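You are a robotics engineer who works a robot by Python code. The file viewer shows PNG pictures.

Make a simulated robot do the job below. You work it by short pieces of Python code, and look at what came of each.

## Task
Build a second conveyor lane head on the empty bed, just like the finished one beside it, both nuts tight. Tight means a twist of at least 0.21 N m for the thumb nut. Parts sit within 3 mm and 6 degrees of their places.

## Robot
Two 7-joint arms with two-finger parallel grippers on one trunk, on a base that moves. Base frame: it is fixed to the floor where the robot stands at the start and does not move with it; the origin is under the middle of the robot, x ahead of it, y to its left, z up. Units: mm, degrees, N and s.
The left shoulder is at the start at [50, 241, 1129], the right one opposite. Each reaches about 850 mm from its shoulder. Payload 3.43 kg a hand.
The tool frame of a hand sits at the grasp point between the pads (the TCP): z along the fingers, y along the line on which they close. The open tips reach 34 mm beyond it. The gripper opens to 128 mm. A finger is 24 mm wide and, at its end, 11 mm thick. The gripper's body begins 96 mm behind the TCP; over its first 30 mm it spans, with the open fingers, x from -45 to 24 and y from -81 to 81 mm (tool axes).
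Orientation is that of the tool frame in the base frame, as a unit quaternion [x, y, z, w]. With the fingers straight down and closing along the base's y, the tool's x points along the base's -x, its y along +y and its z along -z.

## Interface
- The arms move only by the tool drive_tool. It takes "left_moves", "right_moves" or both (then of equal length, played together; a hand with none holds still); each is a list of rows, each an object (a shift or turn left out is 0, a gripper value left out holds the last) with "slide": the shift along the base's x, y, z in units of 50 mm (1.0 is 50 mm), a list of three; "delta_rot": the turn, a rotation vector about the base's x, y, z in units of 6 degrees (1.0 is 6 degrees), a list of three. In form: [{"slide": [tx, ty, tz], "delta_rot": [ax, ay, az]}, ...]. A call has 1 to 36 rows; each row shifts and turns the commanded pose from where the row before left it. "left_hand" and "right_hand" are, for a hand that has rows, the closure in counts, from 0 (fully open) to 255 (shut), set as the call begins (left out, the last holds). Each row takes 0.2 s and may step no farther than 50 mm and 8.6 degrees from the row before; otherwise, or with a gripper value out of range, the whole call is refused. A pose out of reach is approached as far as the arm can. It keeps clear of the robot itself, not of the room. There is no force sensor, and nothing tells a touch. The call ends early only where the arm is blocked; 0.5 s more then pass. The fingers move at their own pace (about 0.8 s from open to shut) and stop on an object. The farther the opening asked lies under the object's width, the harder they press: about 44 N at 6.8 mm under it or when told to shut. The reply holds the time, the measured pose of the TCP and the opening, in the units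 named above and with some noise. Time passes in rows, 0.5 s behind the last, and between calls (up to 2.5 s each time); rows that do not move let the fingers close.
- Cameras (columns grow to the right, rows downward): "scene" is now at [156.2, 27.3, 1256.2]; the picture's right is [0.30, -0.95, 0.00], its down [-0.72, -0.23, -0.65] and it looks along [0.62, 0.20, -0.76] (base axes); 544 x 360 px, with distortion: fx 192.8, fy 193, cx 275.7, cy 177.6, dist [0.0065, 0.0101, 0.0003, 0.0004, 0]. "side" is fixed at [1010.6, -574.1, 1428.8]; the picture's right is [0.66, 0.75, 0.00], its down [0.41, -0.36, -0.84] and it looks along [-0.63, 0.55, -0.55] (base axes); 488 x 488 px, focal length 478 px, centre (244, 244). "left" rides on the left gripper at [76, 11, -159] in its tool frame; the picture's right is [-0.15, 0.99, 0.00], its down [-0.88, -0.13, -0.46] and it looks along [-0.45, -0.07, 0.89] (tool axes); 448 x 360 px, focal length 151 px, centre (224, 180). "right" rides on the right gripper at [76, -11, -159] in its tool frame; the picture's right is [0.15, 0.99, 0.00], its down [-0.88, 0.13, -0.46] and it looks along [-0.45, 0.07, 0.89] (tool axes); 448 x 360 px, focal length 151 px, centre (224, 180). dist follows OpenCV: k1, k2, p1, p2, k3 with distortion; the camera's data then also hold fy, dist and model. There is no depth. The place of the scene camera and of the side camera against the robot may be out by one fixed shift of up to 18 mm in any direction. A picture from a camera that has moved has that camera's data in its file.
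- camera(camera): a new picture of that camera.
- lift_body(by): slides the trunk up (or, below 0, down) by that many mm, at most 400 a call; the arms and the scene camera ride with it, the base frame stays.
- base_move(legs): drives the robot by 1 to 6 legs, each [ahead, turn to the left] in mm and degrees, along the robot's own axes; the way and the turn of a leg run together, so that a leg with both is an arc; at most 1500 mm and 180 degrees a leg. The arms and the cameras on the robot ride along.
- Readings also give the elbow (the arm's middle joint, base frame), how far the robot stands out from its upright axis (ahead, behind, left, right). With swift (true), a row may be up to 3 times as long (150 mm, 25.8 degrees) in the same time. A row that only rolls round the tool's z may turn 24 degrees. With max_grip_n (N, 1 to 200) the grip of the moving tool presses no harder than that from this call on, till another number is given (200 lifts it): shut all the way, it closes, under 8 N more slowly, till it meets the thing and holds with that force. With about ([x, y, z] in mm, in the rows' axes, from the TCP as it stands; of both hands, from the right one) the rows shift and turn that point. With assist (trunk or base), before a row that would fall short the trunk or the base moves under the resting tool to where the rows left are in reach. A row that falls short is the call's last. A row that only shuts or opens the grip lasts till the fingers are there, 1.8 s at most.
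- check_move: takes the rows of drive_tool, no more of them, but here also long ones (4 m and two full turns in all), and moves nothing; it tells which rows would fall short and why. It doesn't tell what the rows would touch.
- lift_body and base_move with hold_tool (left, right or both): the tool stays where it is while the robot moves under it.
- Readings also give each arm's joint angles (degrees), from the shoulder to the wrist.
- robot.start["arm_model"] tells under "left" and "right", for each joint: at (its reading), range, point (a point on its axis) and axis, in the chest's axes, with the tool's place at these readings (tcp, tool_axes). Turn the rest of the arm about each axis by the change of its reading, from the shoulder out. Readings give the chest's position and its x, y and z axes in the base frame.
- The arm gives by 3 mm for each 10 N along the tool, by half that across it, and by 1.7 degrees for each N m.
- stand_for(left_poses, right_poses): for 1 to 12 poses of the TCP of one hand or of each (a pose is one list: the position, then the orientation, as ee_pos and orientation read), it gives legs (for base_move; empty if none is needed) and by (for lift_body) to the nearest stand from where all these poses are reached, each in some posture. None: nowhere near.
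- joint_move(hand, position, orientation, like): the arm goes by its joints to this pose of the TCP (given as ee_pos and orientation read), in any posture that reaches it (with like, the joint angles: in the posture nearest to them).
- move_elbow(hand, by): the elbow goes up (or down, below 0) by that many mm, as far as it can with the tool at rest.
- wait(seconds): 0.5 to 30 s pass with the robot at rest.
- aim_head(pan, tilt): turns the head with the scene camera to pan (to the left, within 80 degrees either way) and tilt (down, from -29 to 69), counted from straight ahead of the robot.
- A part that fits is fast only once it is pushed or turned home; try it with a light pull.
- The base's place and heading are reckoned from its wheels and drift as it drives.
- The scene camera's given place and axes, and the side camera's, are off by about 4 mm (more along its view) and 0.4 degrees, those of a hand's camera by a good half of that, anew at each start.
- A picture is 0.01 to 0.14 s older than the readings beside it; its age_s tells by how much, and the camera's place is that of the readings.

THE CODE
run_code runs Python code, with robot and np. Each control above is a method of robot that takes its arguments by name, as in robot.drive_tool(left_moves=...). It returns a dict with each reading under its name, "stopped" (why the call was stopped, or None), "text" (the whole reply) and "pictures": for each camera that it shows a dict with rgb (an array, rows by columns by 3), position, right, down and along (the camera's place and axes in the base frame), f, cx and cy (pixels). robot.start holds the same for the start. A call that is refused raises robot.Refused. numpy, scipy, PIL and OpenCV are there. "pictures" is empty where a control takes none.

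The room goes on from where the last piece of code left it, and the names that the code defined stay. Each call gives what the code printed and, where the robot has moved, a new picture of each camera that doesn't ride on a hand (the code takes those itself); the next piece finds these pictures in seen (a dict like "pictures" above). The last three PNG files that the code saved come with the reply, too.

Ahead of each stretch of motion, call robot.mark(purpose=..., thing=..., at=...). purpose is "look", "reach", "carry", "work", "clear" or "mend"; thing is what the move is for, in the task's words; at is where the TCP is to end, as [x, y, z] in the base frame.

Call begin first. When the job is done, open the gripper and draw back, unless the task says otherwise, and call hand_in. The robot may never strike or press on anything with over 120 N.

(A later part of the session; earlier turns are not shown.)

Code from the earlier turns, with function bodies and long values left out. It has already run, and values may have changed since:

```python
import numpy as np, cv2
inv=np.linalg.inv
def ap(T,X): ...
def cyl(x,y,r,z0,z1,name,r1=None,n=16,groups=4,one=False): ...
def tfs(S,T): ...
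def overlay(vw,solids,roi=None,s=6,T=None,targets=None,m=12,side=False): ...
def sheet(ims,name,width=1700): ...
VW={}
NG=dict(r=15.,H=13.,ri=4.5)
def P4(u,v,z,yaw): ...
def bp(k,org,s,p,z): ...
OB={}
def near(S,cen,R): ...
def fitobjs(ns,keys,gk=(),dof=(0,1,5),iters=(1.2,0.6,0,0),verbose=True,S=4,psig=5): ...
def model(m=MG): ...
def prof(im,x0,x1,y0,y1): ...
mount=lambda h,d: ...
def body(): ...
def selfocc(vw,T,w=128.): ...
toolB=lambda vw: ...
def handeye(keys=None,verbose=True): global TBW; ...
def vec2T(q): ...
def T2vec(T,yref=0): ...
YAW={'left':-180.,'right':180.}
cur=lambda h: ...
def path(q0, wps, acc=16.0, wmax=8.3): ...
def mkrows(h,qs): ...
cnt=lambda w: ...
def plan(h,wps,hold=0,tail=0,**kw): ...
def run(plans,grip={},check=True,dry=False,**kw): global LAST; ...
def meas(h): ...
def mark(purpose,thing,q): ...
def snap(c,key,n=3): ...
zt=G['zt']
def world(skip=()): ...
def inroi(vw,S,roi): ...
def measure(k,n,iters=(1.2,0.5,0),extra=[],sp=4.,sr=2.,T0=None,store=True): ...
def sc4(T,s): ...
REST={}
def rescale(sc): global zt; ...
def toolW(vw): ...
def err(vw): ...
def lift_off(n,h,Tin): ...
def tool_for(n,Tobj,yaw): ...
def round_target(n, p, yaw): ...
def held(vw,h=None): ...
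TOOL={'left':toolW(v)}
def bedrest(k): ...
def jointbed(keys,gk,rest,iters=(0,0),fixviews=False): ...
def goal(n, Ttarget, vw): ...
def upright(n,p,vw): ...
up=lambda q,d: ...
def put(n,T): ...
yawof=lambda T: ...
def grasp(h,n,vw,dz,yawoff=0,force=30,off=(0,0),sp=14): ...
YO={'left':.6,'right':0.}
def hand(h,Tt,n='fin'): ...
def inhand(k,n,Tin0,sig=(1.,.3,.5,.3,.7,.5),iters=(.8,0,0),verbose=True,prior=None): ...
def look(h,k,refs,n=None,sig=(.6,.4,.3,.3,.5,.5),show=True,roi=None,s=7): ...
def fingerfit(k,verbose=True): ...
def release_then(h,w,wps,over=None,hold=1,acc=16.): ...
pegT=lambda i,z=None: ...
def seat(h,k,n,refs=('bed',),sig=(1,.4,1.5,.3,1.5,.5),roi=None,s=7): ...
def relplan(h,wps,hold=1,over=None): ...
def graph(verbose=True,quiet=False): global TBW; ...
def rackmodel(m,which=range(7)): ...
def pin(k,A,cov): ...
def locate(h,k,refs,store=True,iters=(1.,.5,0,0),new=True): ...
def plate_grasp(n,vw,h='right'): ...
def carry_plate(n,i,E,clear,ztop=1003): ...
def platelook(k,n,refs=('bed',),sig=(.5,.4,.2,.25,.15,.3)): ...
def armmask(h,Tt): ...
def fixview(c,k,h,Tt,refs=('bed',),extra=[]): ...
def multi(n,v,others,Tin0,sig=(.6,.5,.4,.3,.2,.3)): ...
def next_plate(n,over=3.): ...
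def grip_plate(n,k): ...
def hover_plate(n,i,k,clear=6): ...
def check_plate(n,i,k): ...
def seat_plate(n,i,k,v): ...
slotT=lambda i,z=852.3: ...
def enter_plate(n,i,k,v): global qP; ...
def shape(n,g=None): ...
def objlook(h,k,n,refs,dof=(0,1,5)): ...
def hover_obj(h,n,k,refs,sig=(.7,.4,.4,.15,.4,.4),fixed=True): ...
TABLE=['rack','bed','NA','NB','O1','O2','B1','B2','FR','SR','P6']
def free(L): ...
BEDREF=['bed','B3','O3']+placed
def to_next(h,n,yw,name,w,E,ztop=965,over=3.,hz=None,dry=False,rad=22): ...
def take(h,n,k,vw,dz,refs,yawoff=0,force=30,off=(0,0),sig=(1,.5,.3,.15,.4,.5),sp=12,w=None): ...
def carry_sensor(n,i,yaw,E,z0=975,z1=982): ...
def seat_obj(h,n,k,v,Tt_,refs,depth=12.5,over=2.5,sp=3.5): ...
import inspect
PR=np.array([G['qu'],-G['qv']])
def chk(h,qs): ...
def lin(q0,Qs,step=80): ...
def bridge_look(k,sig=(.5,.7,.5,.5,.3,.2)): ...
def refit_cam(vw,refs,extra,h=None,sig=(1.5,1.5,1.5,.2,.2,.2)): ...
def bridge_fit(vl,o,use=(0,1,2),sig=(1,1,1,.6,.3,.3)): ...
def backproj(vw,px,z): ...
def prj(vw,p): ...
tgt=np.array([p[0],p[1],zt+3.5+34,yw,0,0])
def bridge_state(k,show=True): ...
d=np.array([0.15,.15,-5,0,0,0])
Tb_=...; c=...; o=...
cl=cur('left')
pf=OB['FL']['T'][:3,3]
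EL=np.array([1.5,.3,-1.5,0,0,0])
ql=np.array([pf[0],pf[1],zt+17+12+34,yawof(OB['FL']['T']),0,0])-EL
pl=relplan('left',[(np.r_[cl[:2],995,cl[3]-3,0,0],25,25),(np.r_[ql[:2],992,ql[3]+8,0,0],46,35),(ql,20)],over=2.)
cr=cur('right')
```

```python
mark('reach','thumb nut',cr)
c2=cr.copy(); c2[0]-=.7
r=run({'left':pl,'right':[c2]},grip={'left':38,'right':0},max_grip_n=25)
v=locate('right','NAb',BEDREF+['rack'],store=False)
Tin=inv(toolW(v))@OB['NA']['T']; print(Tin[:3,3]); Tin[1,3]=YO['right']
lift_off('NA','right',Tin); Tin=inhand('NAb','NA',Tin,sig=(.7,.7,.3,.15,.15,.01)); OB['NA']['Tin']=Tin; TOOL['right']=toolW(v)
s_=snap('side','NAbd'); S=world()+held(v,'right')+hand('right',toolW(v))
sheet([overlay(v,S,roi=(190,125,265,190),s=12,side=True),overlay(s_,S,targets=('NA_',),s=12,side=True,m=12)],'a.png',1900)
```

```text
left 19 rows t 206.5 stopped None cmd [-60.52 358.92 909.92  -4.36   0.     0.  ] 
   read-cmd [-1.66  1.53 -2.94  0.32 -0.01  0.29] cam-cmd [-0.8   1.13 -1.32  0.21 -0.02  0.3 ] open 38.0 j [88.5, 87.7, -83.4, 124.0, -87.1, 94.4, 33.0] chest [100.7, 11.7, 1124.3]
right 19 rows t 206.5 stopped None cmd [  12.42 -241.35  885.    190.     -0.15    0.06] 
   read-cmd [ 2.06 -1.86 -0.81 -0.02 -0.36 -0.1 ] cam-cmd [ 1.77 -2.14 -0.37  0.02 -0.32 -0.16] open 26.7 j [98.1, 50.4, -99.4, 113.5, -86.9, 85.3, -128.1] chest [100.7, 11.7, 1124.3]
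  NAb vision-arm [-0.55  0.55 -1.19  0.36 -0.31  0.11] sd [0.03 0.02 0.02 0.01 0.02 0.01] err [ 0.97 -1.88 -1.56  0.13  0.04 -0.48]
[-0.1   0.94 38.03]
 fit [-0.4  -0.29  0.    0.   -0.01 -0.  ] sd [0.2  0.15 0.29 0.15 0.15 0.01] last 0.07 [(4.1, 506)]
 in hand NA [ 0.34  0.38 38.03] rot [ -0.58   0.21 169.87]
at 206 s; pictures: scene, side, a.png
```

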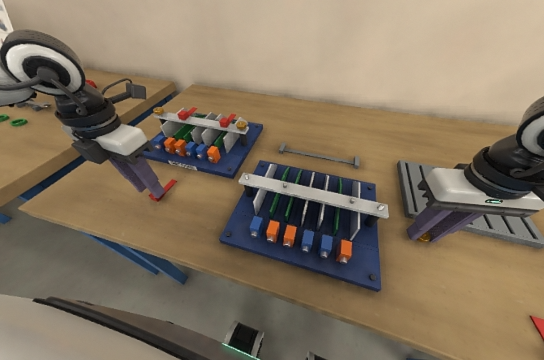

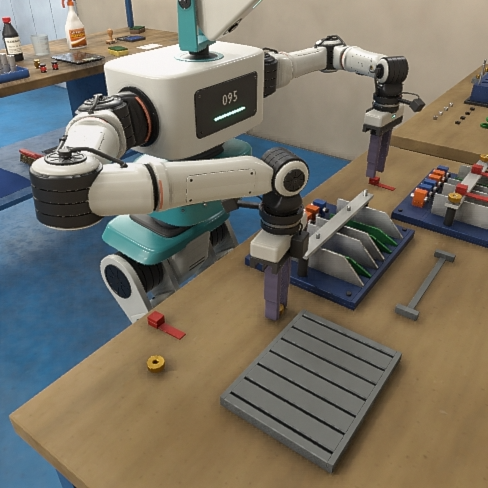

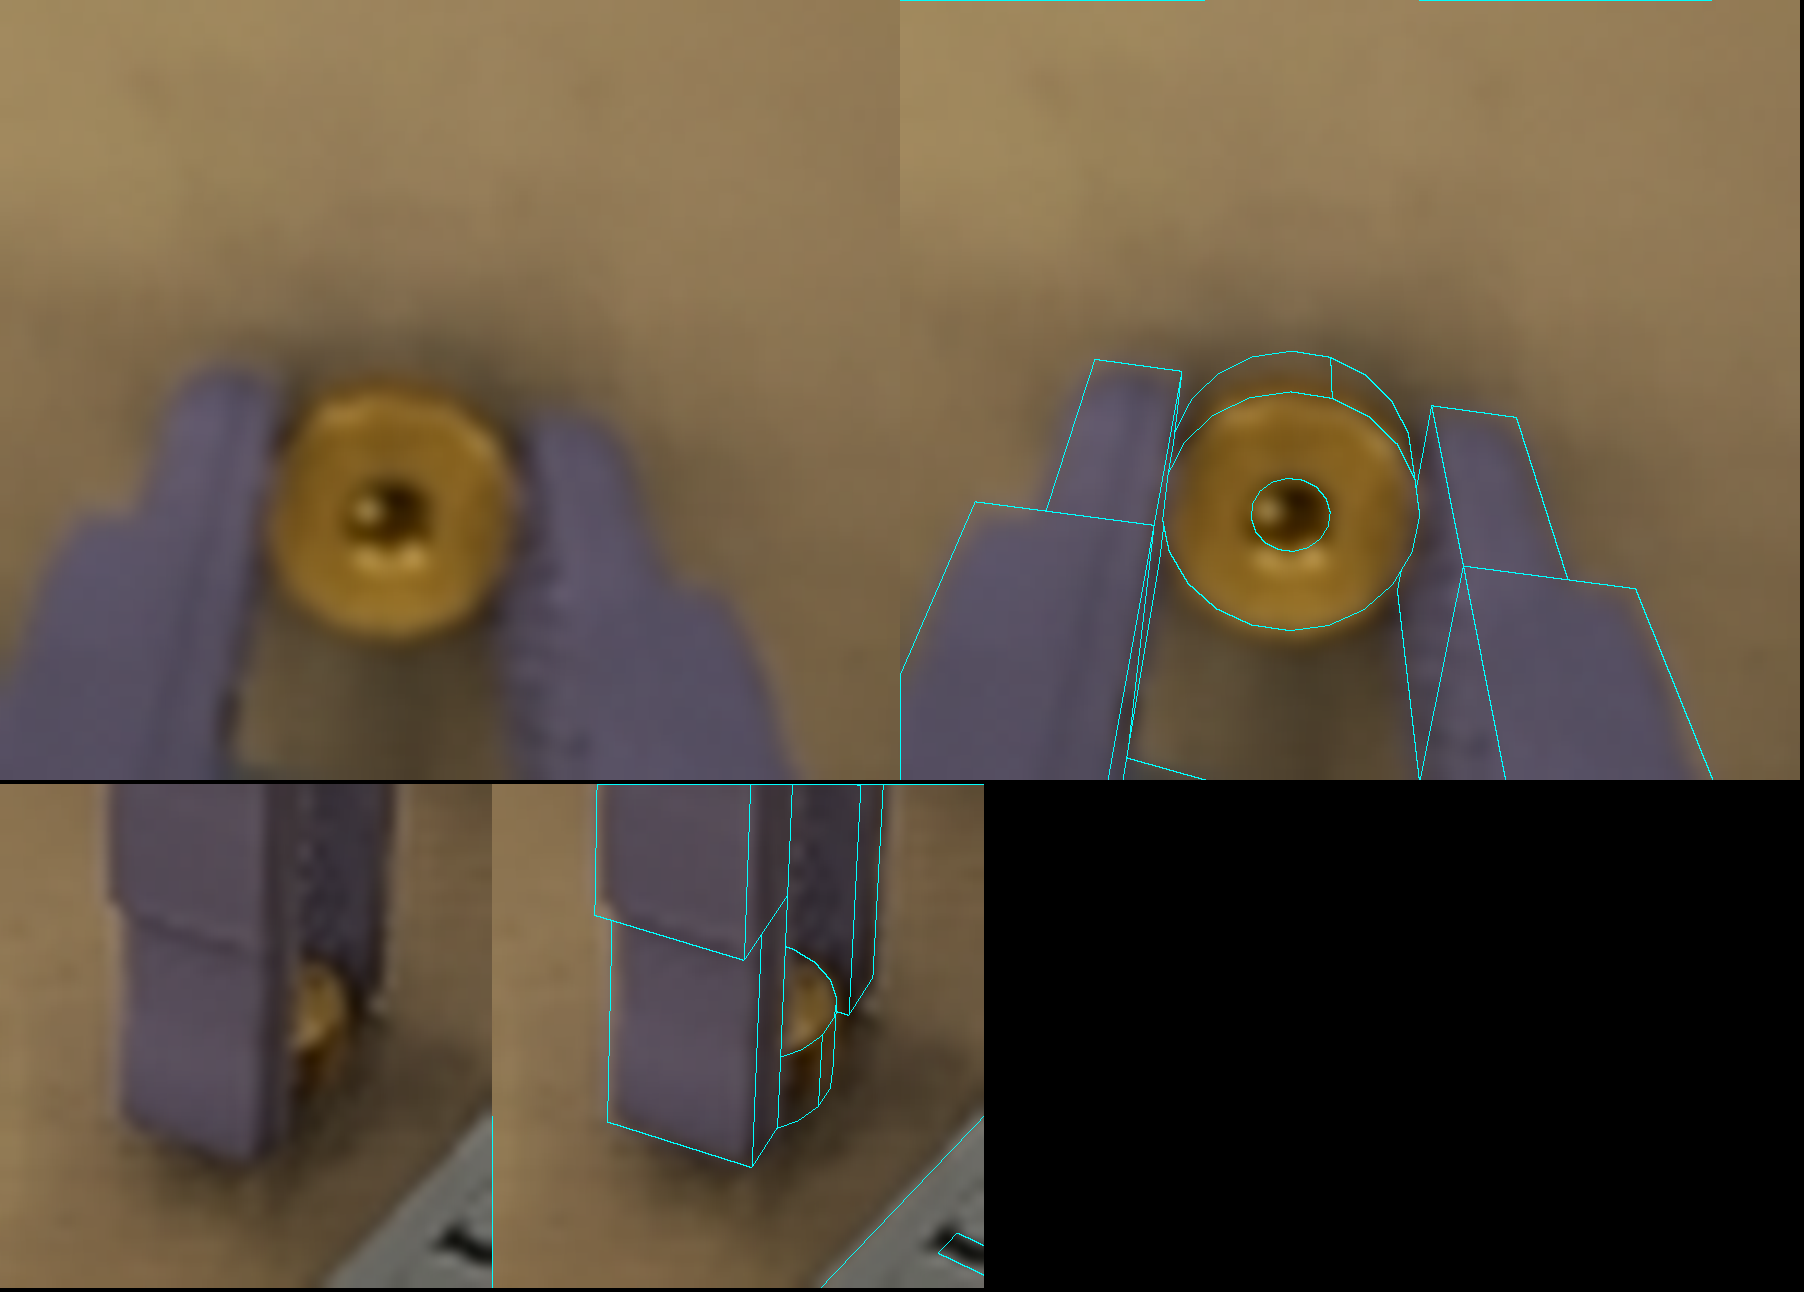

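```python
TABLE.remove('NA')
c=cur('right'); YW=232.
q=round_target('NA',[PR[0],PR[1],941.8],YW); q[4:]=0; E=np.array([.5,-1.2,-1.2,0,0,0]); print(q)
mark('carry','thumb nut',up(q,-12))
hv=q-E
r=run({'right':plan('right',[(np.r_[c[0],c[1]+15,990,c[3]+18,0,0],32,35),(np.r_[hv[:2],990,hv[3:]],30,8),(hv,10)])})
if r is not None: v=hover_obj('right','NA','NA',BEDREF,sig=(.6,.6,.3,.15,.15,.01))
```

```text
[   5.14 -137.13  979.83  232.      0.      0.  ]
right 9 rows t 208.6 stopped None cmd [   4.64 -135.93  981.03  232.      0.      0.  ] 
   read-cmd [ 1.74 -0.8  -0.42 -0.19 -0.12 -0.09] cam-cmd [ 2.16 -0.36 -1.2  -0.13 -0.12 -0.1 ] open 26.7 j [104.4, 32.4, -89.2, 107.3, -76.0, 94.5, -157.1] chest [100.3, 11.8, 1124.0]
  NAc vision-arm [-0.34 -1.2  -0.6   0.1   0.22  0.12] sd [0.08 0.07 0.14 0.04 0.05 0.02] err [ 2.   -1.64 -1.8  -0.01 -0.02  0.11]
 fit [ 0.42 -0.07 -0.08  0.01 -0.01 -0.  ] sd [0.19 0.15 0.25 0.15 0.15 0.01] last 0.13 [(4.2, 498), (4.9, 132), (5.2, 164)]
  multi: in hand [-0.05  0.24 38.11] [ -0.56   0.22 169.87] at [   6.4  -137.39  941.11   -0.01    0.53   41.85]
at 209 s; pictures: scene, side, a.png
```

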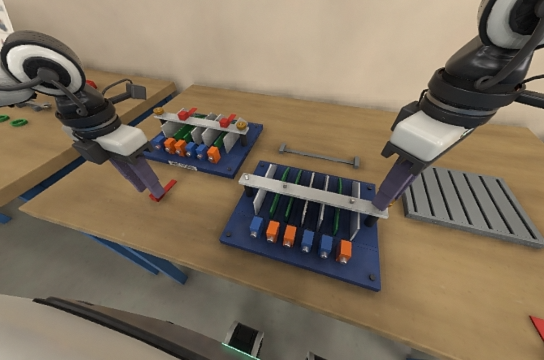

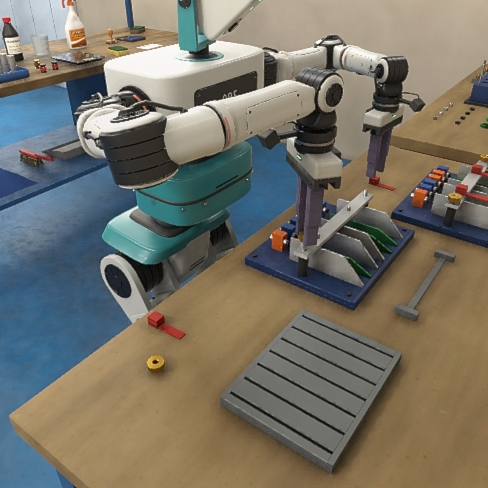

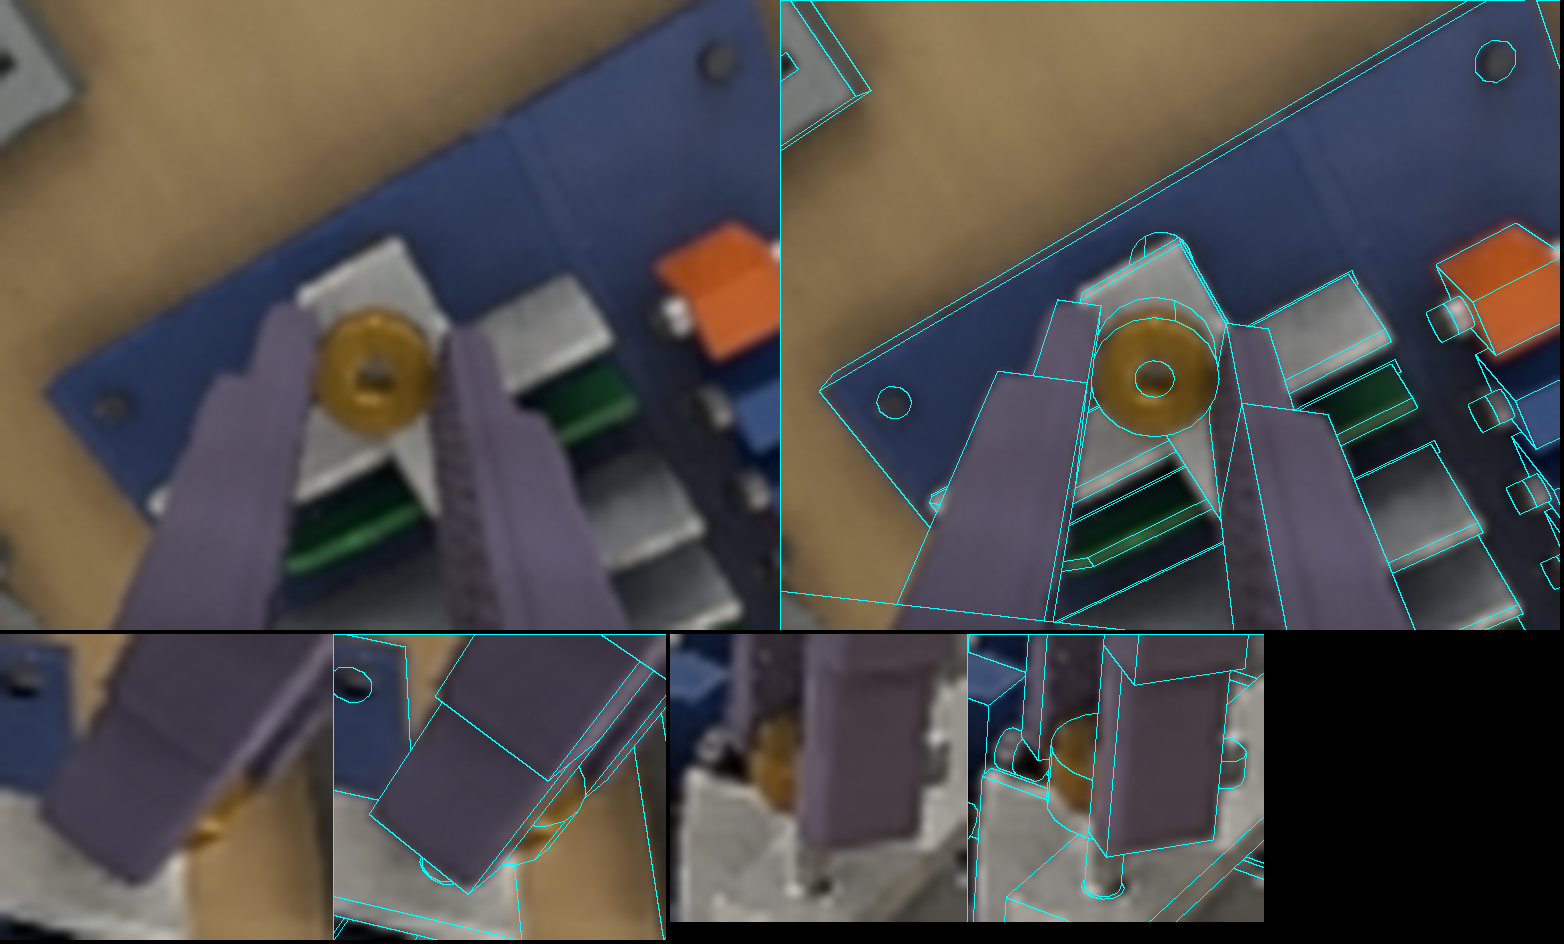

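```python
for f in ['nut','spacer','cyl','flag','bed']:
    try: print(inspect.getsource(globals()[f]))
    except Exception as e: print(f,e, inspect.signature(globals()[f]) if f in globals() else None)
print([k for k in VW])
s_=snap('side','sideN',8); sc=snap('scene','sceneN',8)
Sn=tfs(shape('NB'),OB['NB']['T'])
sheet([overlay(s_,Sn,targets=('NB_',),s=22,side=True,m=4),overlay(VW['SRb'],Sn,targets=('NB_',),s=18,side=True,m=4),overlay(VW['O2a'],tfs(shape('NA'),REST[('NA',0)]),targets=('NA_',),s=18,side=True,m=4),overlay(s_,world(),roi=(440,185,472,220),s=14,side=True)],'a.png',1900)
```

```text
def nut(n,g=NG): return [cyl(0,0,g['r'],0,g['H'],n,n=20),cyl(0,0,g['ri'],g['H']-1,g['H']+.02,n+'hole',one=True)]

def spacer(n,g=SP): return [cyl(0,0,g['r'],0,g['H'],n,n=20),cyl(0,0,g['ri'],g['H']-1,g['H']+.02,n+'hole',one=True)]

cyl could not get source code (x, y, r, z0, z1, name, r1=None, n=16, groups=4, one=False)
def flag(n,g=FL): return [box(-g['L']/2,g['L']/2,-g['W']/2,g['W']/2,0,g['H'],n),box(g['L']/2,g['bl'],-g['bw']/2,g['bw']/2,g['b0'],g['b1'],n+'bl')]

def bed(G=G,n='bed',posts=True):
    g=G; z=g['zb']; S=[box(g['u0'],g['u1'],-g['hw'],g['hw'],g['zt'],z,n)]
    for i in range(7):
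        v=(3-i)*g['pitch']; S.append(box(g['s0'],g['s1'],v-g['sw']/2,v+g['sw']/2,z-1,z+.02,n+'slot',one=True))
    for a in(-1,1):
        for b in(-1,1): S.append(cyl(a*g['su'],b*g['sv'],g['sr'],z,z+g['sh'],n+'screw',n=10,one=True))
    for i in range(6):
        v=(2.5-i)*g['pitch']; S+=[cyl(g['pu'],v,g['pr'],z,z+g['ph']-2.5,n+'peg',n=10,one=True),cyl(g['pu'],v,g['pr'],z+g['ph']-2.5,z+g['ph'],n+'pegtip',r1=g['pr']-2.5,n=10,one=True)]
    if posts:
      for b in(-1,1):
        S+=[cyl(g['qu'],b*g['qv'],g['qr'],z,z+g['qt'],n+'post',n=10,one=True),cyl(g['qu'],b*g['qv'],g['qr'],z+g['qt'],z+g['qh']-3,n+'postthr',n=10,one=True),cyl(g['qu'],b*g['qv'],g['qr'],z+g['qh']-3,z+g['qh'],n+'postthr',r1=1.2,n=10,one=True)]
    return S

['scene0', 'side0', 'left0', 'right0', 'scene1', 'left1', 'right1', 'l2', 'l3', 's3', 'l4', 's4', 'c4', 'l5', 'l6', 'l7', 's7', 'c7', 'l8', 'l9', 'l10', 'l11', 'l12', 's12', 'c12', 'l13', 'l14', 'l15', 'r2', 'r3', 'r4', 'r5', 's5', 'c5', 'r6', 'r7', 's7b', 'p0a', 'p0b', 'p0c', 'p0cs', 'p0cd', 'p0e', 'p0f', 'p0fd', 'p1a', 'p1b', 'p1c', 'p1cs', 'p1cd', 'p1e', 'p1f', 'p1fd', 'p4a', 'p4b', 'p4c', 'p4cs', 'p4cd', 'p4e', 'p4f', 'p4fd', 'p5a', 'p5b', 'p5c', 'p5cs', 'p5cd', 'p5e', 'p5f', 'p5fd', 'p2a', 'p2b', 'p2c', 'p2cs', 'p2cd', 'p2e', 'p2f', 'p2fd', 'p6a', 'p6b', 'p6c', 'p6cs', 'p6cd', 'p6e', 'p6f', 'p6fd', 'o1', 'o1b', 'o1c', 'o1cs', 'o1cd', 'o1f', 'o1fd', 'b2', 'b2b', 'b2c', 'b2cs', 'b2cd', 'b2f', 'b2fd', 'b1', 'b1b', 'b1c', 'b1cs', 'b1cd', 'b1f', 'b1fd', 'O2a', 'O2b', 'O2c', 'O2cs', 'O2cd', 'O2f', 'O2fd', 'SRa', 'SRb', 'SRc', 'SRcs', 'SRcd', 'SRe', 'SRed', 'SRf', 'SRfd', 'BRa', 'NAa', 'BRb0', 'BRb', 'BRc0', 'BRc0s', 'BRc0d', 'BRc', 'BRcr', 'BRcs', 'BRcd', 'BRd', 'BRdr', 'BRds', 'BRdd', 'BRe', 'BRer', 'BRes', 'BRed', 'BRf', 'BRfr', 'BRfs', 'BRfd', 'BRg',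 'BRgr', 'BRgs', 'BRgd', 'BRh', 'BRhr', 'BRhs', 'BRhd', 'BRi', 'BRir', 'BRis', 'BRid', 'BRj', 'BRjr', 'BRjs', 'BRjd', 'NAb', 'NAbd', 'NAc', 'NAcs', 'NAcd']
at 209 s; pictures: none, as the robot has not moved
```

```python
sheet([overlay(s_,Sn,targets=('NB_',),s=16,side=True,m=4),overlay(VW['SRb'],Sn,targets=('NB_',),s=13,side=True,m=4),overlay(VW['BRer'],[],roi=(205,135,245,175),s=12),overlay(s_,world(),roi=(440,185,472,220),s=14,side=True)],'c.png',1900)
```

```text
at 209 s; pictures: c.png
```

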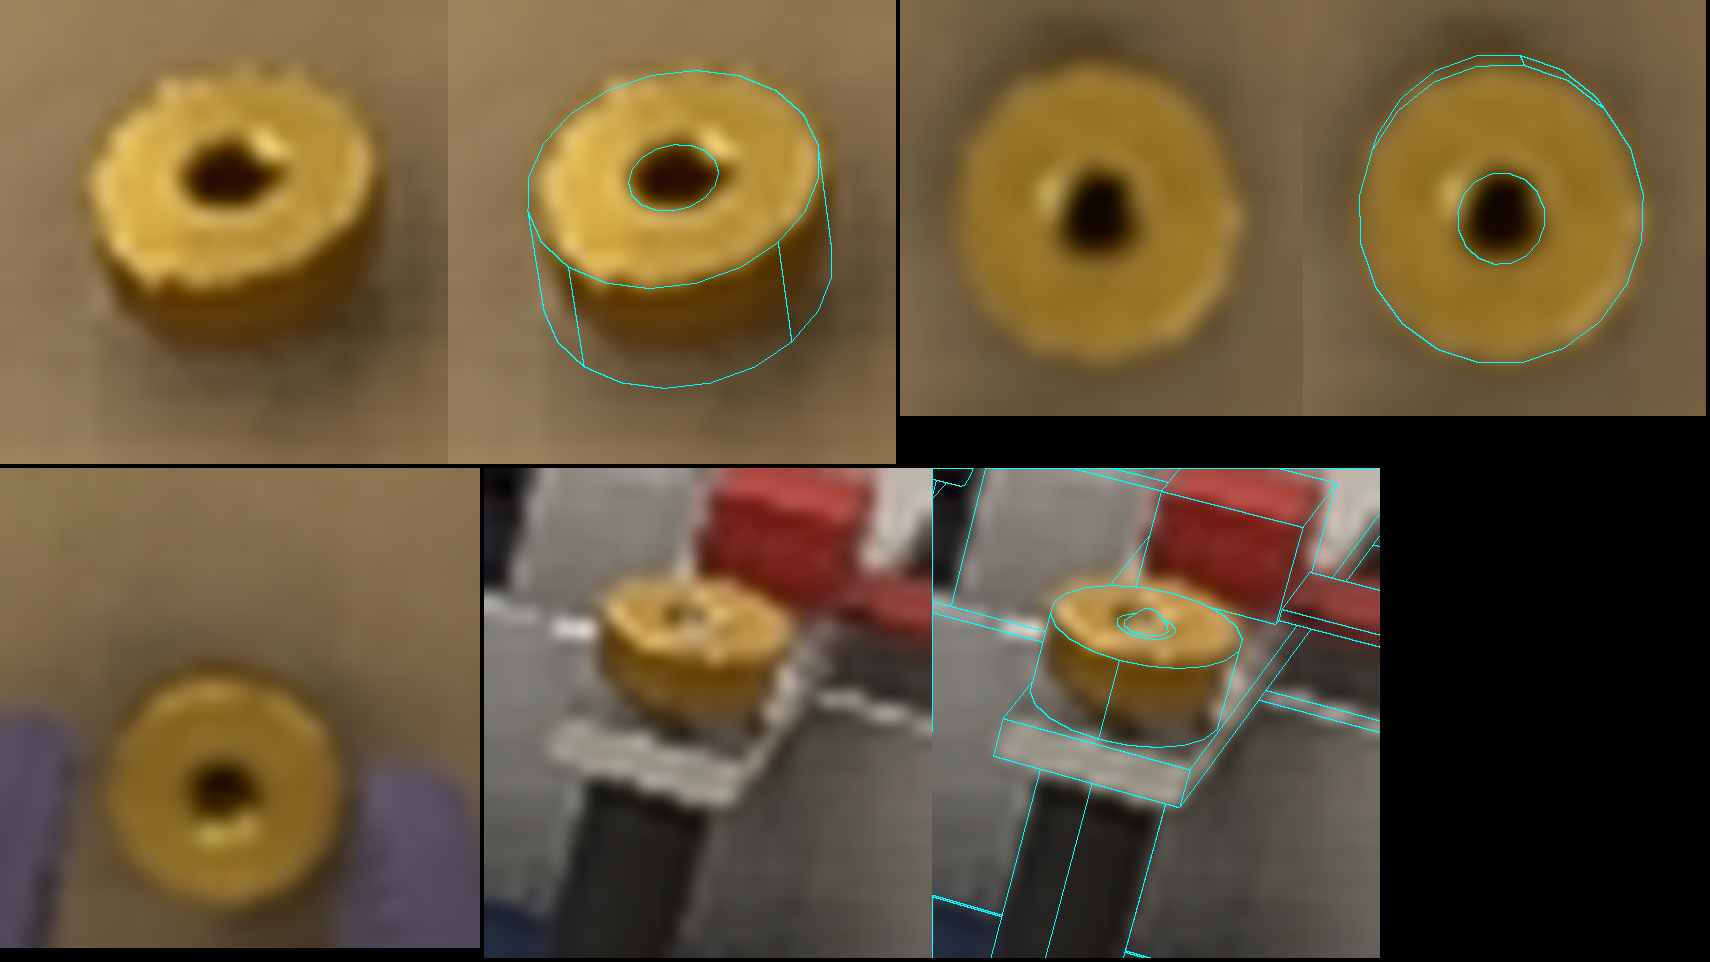

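```python
NG.update(hz=6.0,rc=9.5,ri=3.7)
def nut(n,g=NG): return [cyl(0,0,g['r'],g['hz'],g['H'],n,n=20),cyl(0,0,g['rc'],0,g['hz'],n+'col',n=12,one=True),cyl(0,0,g['ri'],g['H']-1,g['H']+.02,n+'hole',one=True)]
fitobjs(['NB'],['sideN','SRa','SRb','NAbd'],gk=('r','H','hz','ri'),dof=(0,1),iters=(.5,0,0))
v=hover_obj('right','NA','NA2',BEDREF,sig=(.6,.6,.3,.15,.15,.01))
print(inv(toolW(v))@np.r_[PR,941,1])
```

```text
NB [ -66.46 -463.2   845.44   -0.      0.     -0.06] moved [ 0.37 -0.06] sd [0.06 0.05]
{'r': (14.01, 0.06), 'H': (14.19, 0.1), 'hz': (5.61, 0.36), 'ri': (3.96, 0.05)}
  NA2c vision-arm [-0.25 -1.19 -0.63  0.09  0.27  0.14] sd [0.08 0.06 0.13 0.04 0.04 0.02] err [ 2.13 -1.62 -1.82  0.   -0.03  0.16]
 fit [-0.04  0.04 -0.29 -0.01  0.    0.  ] sd [0.16 0.13 0.2  0.15 0.15 0.01] last 0.01 [(3.7, 464), (3.8, 108), (4.0, 141)]
  multi: in hand [-0.02  0.29 38.41] [ -0.57   0.21 169.87] at [   6.44 -137.37  940.8    -0.01    0.58   41.87]
[ 0.68  1.73 38.21  1.  ]
at 209 s; pictures: a.png
```

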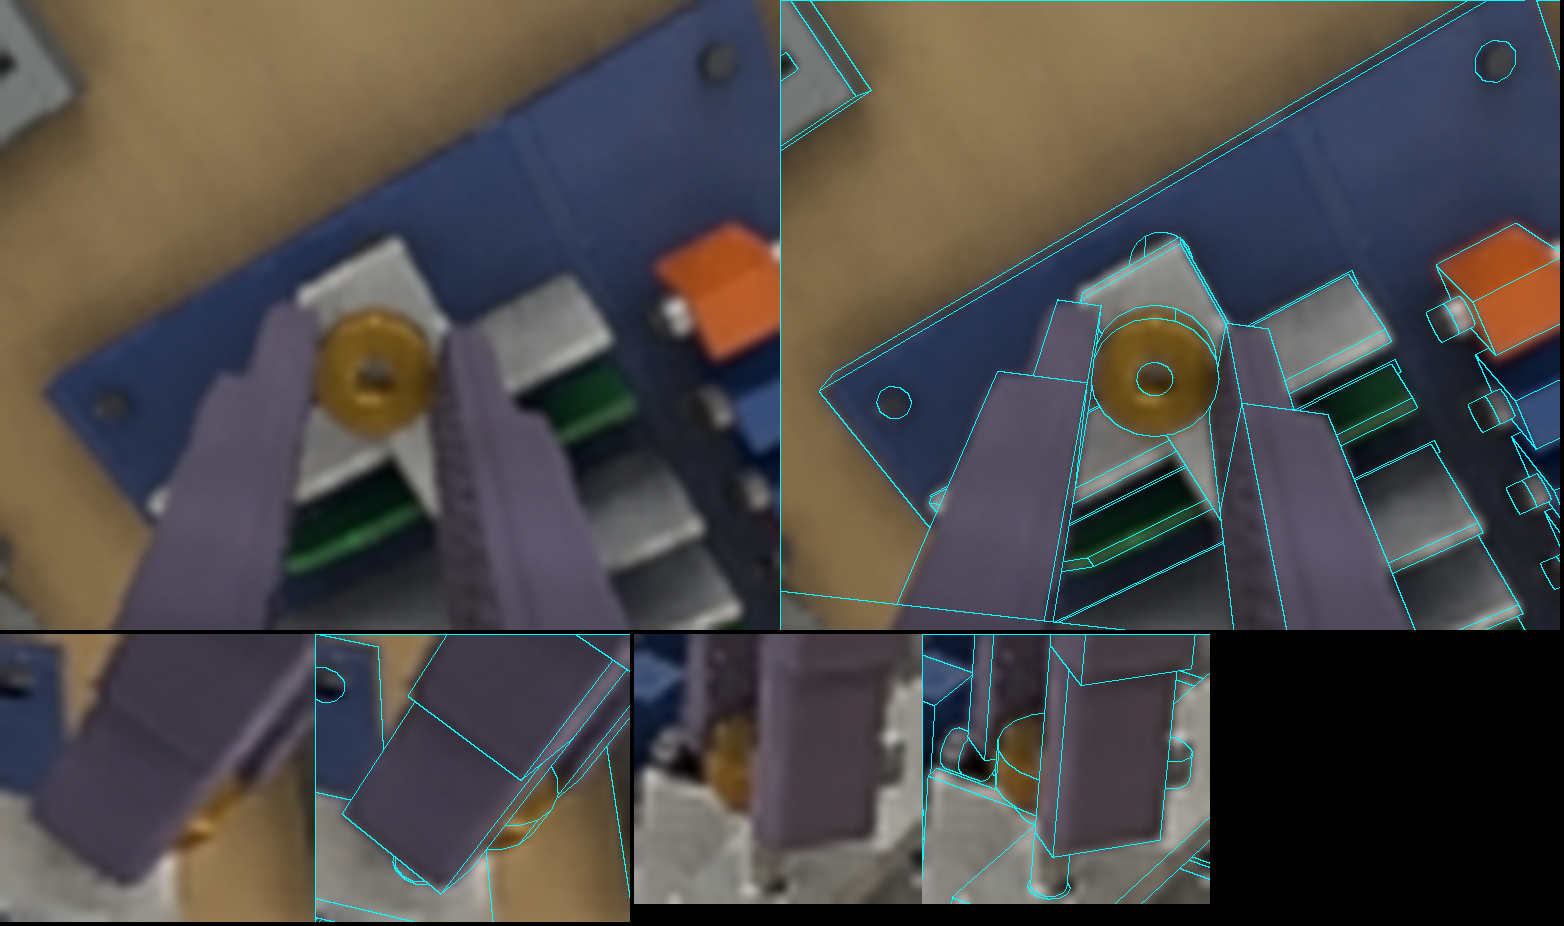

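```python
def nut_state(n,k,post,show=True,sig=(.6,.6,1.,.15,.15,.01),fitin=True):
    h='right'; v=locate(h,k,BEDREF,store=False); Tt=toolW(v)
    T0=Tt@OB[n]['Tin']
    Tin=inhand(k,n,OB[n]['Tin'],sig=sig,iters=(.4,0),verbose=False)
    print('  no-slip',T0[:3,3],'seen',(Tt@Tin)[:3,3],'in hand',Tin[:3,3],'tool',T2vec(Tt,YAW[h]))
    if show:
        s_=snap('side',k+'d'); sc=fixview('scene',k+'s',h,Tt,extra=tfs(shape(n),T0)); S=world()+tfs(shape(n),T0)+hand(h,Tt)
        sheet([overlay(v,S,roi=(185,120,265,195),s=11,side=True),overlay(s_,S,targets=(n+'_',),s=11,side=True,m=11),overlay(sc,S,targets=(n+'_',),s=11,side=True,m=10)],'a.png',1900)
    return v,T0
c=cur('right'); d=np.array([-1.55,.3,0,0,0,-.25])
r=run({'right':plan('right',[(up(c+d,-1.5),3,1),(up(c+d,-9),3)])})
v,Tn=nut_state('NA','NAe',PR)
```

```text
right 4 rows t 210.4 stopped None cmd [   3.09 -135.63  972.03  232.     -0.     -0.25] 
   read-cmd [ 0.5  -1.6  -0.21  0.06 -0.04 -0.05] cam-cmd [ 1.57 -0.97 -0.6   0.21  0.08 -0.1 ] open 26.7 j [104.5, 32.9, -90.6, 108.5, -76.6, 92.8, -157.0] chest [100.3, 11.9, 1123.7]
  NAe vision-arm [-0.26 -1.33 -0.63 -0.07  0.02  0.  ] sd [0.08 0.06 0.13 0.04 0.05 0.03] err [ 1.32 -2.24 -1.22  0.22  0.01 -0.08]
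  no-slip [   4.42 -137.67  932.4 ] seen [   4.1  -137.79  931.79] in hand [ 0.27  0.47 39.02] tool [   4.41 -137.88  970.81  232.22    0.01   -0.33]
at 210 s; pictures: scene, side, a.png
```

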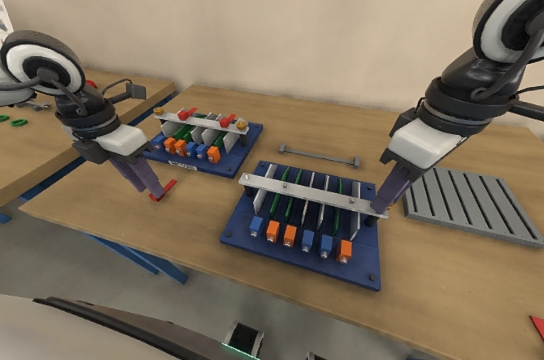

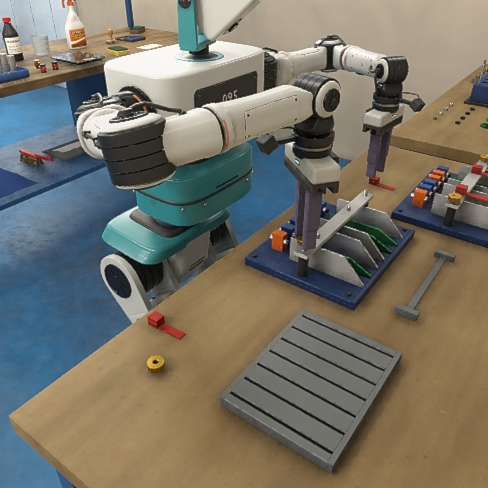

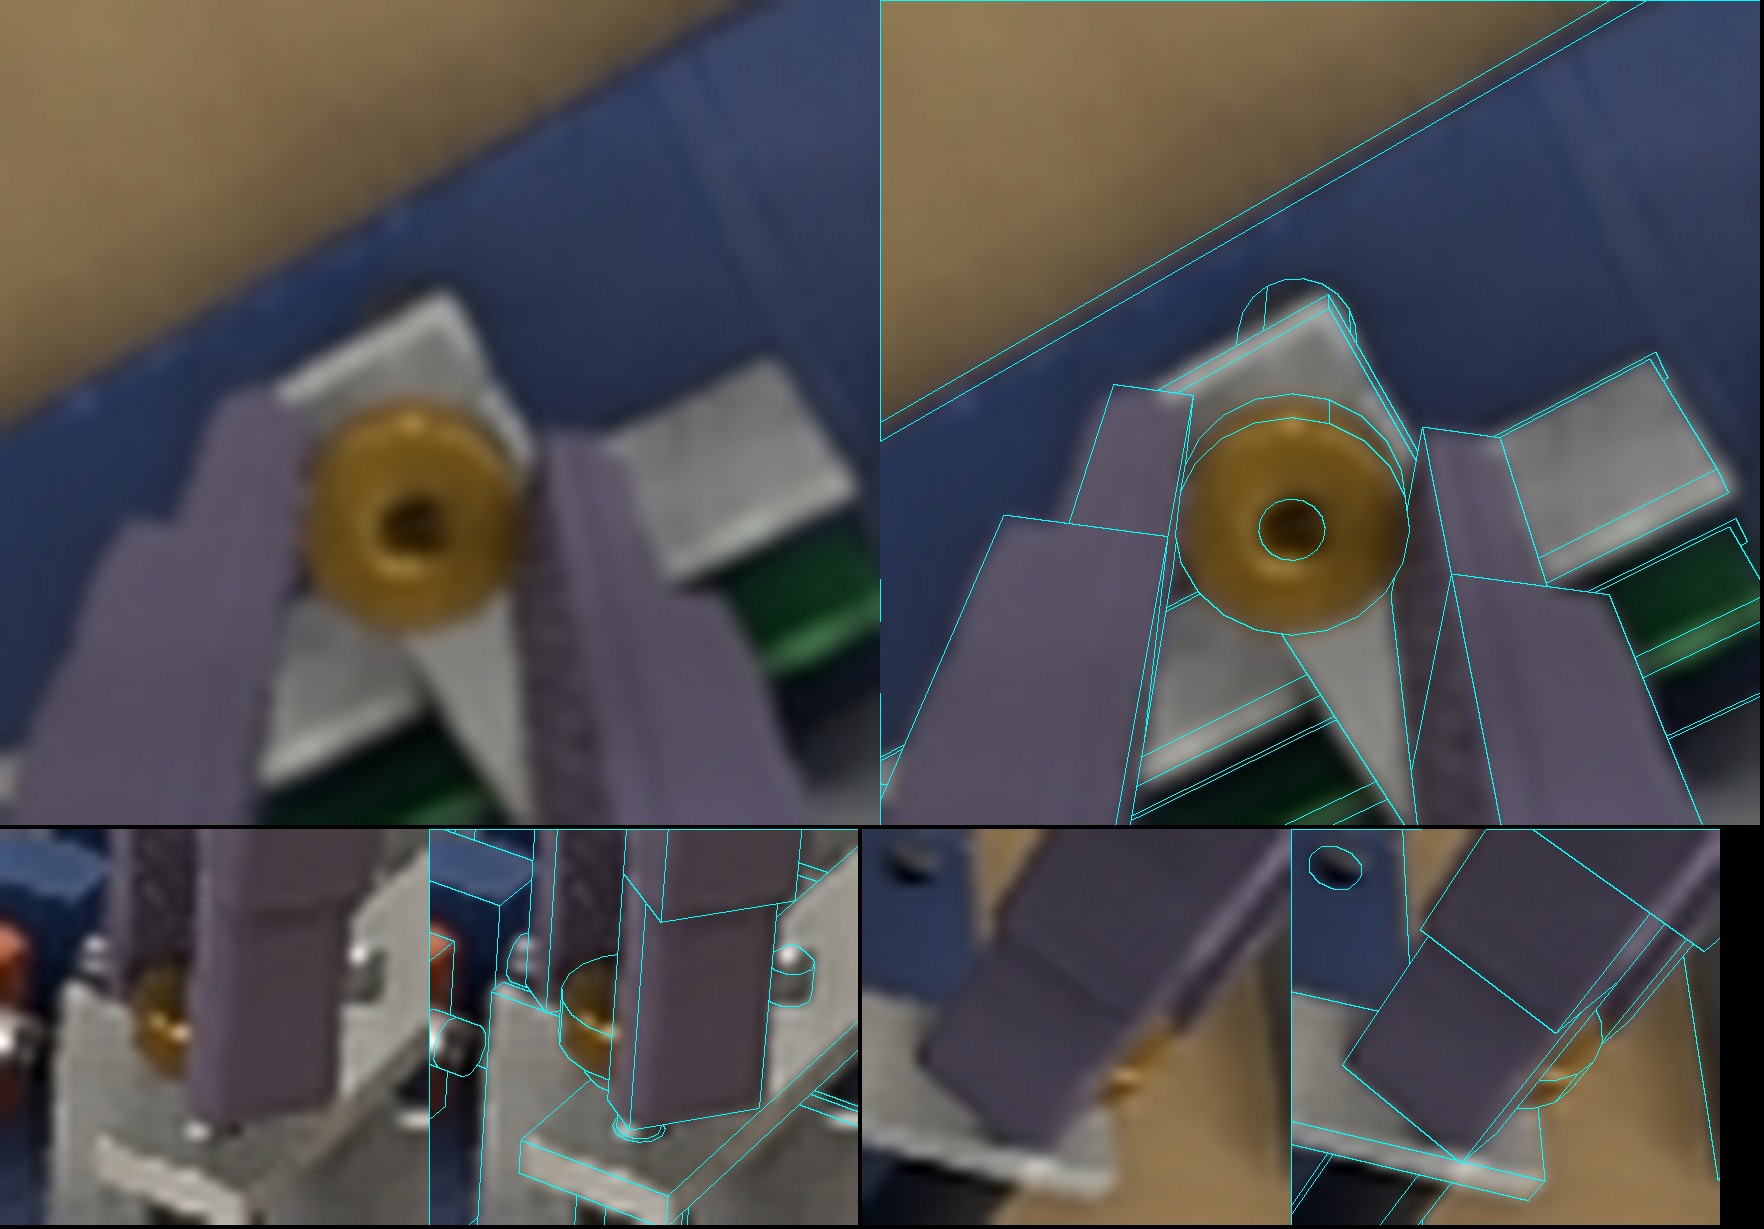

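```python
c=cur('right'); d=np.array([.35,.5,-4.5,0,0,0])
r=run({'right':plan('right',[(c+d,3)])})
v,Tn=nut_state('NA','NAf',PR)
```

```text
right 2 rows t 211.1 stopped None cmd [   3.44 -135.13  967.53  232.     -0.     -0.25] 
   read-cmd [ 0.31 -1.83  0.09  0.06 -0.04 -0.05] cam-cmd [ 1.41 -0.63 -0.63  0.13 -0.1  -0.06] open 26.7 j [104.1, 32.9, -90.9, 108.6, -77.1, 92.5, -156.9] chest [100.4, 11.9, 1123.7]
  NAf vision-arm [-0.26 -1.74 -0.58  0.11  0.01  0.03] sd [0.08 0.06 0.13 0.04 0.05 0.03] err [ 1.16 -2.46 -1.21  0.16  0.01 -0.05]
  no-slip [   4.58 -137.38  927.91] seen [   4.32 -137.54  927.38] in hand [ 0.26  0.41 38.93] tool [   4.6  -137.59  966.32  232.16    0.01   -0.3 ]
at 211 s; pictures: scene, side, a.png
```

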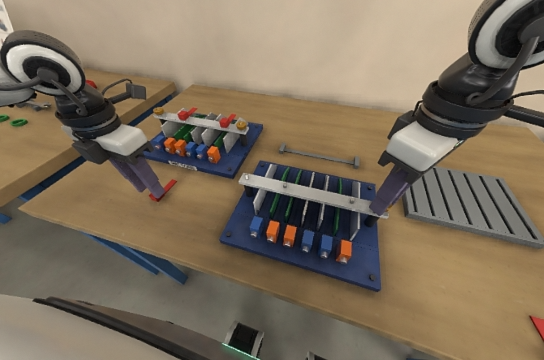

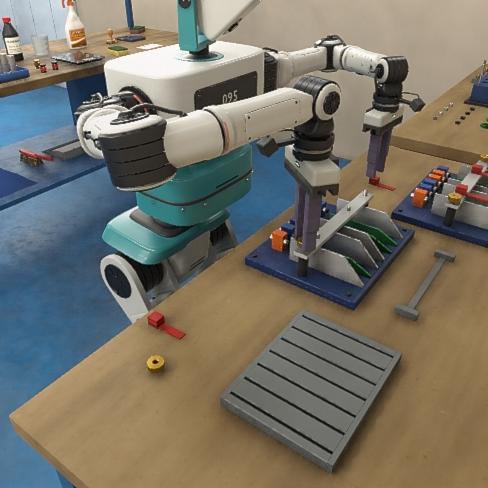

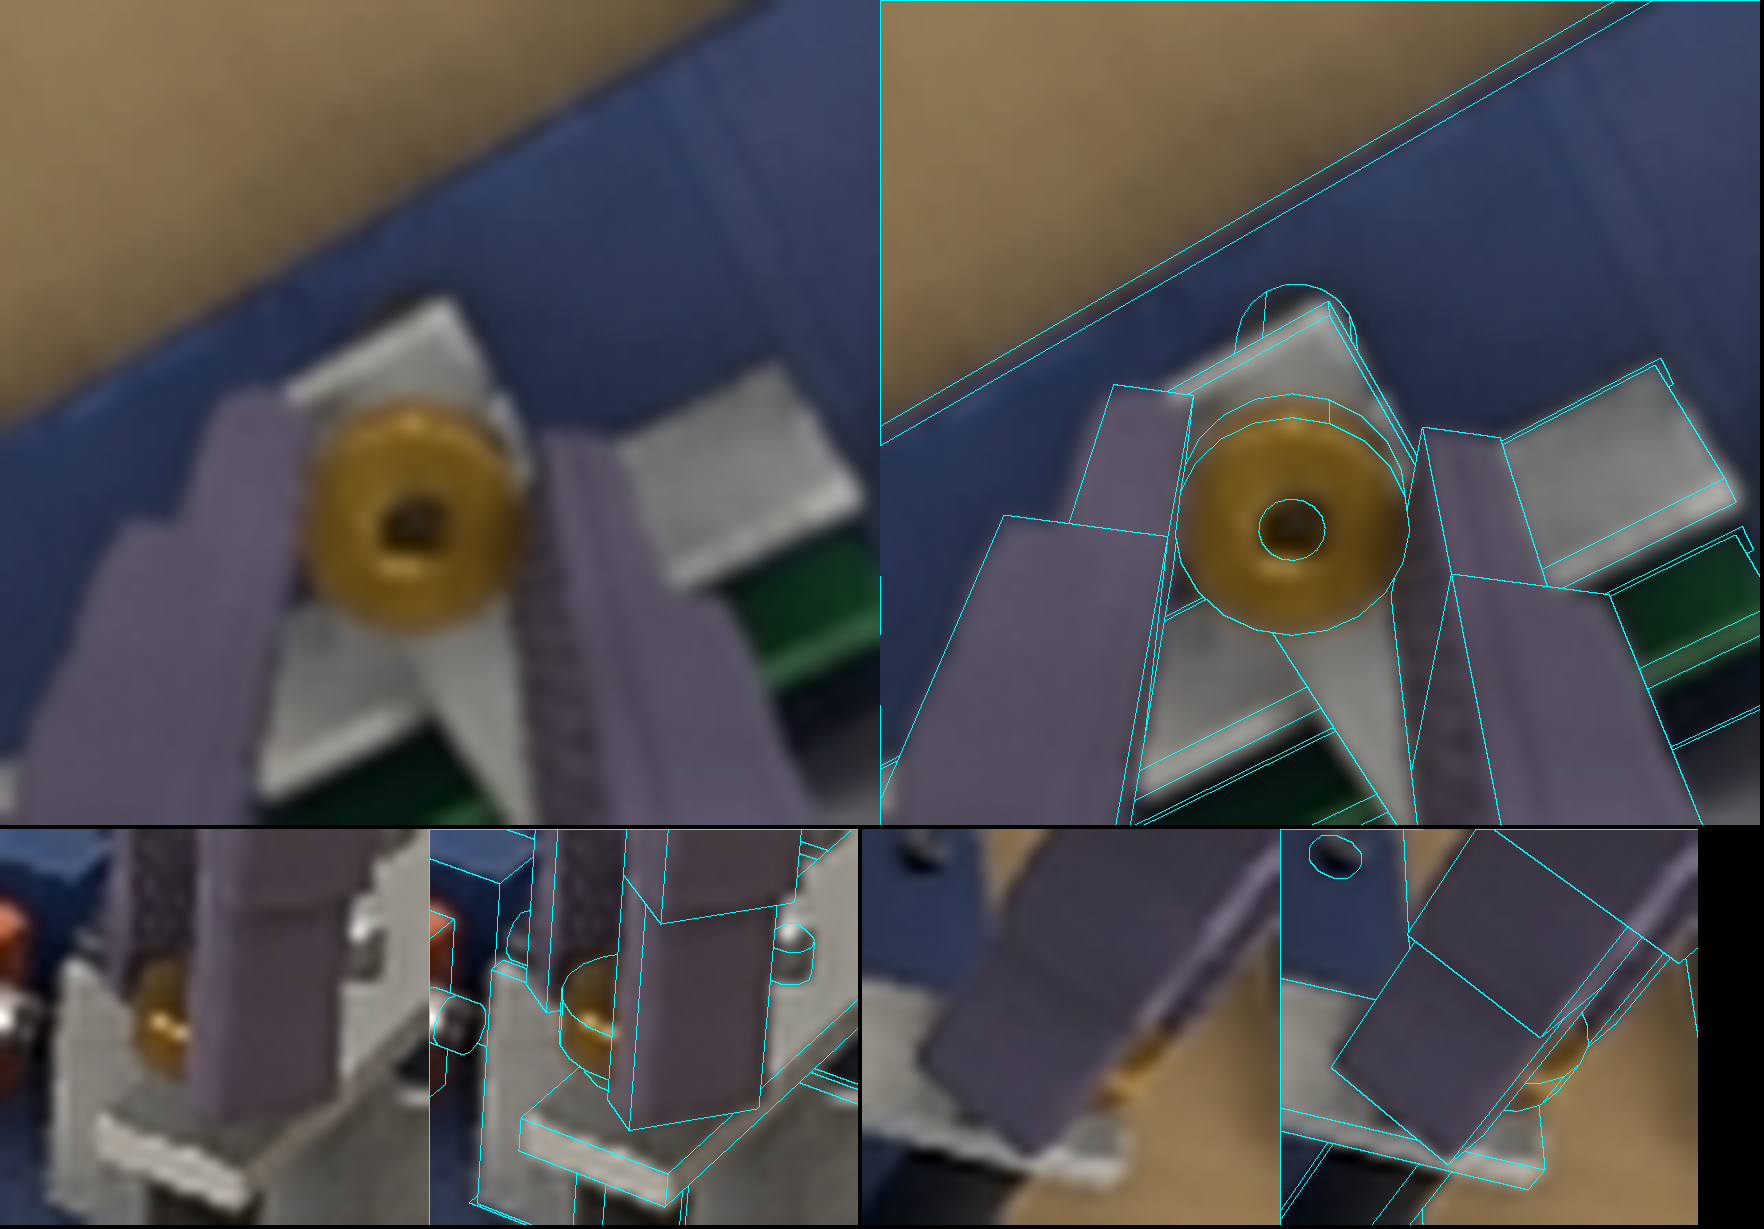

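```python
c=cur('right'); d=np.array([.1,.15,-6,0,0,0])
r=run({'right':plan('right',[(c+d,3)])})
v,Tn=nut_state('NA','NAg',PR)
```

```text
right 3 rows t 211.9 stopped None cmd [   3.54 -134.98  961.53  232.     -0.     -0.25] 
   read-cmd [ 1.51 -1.67  3.28  0.06 -0.   -0.16] cam-cmd [ 1.16 -2.61  4.83  0.16 -0.09 -0.13] open 26.7 j [103.8, 32.8, -91.0, 108.6, -77.4, 92.4, -156.9] chest [99.9, 11.7, 1123.9]
  NAg vision-arm [-0.04 -0.28 -1.42  0.07 -0.07 -0.02] sd [0.07 0.06 0.14 0.04 0.04 0.02] err [ 1.06 -2.95  3.41  0.14 -0.02 -0.2 ]
  no-slip [   4.69 -137.75  926.53] seen [   4.4  -137.97  926.  ] in hand [ 0.33  0.38 38.94] tool [   4.6  -137.94  964.94  232.14   -0.02   -0.45]
at 212 s; pictures: scene, side, a.png
```

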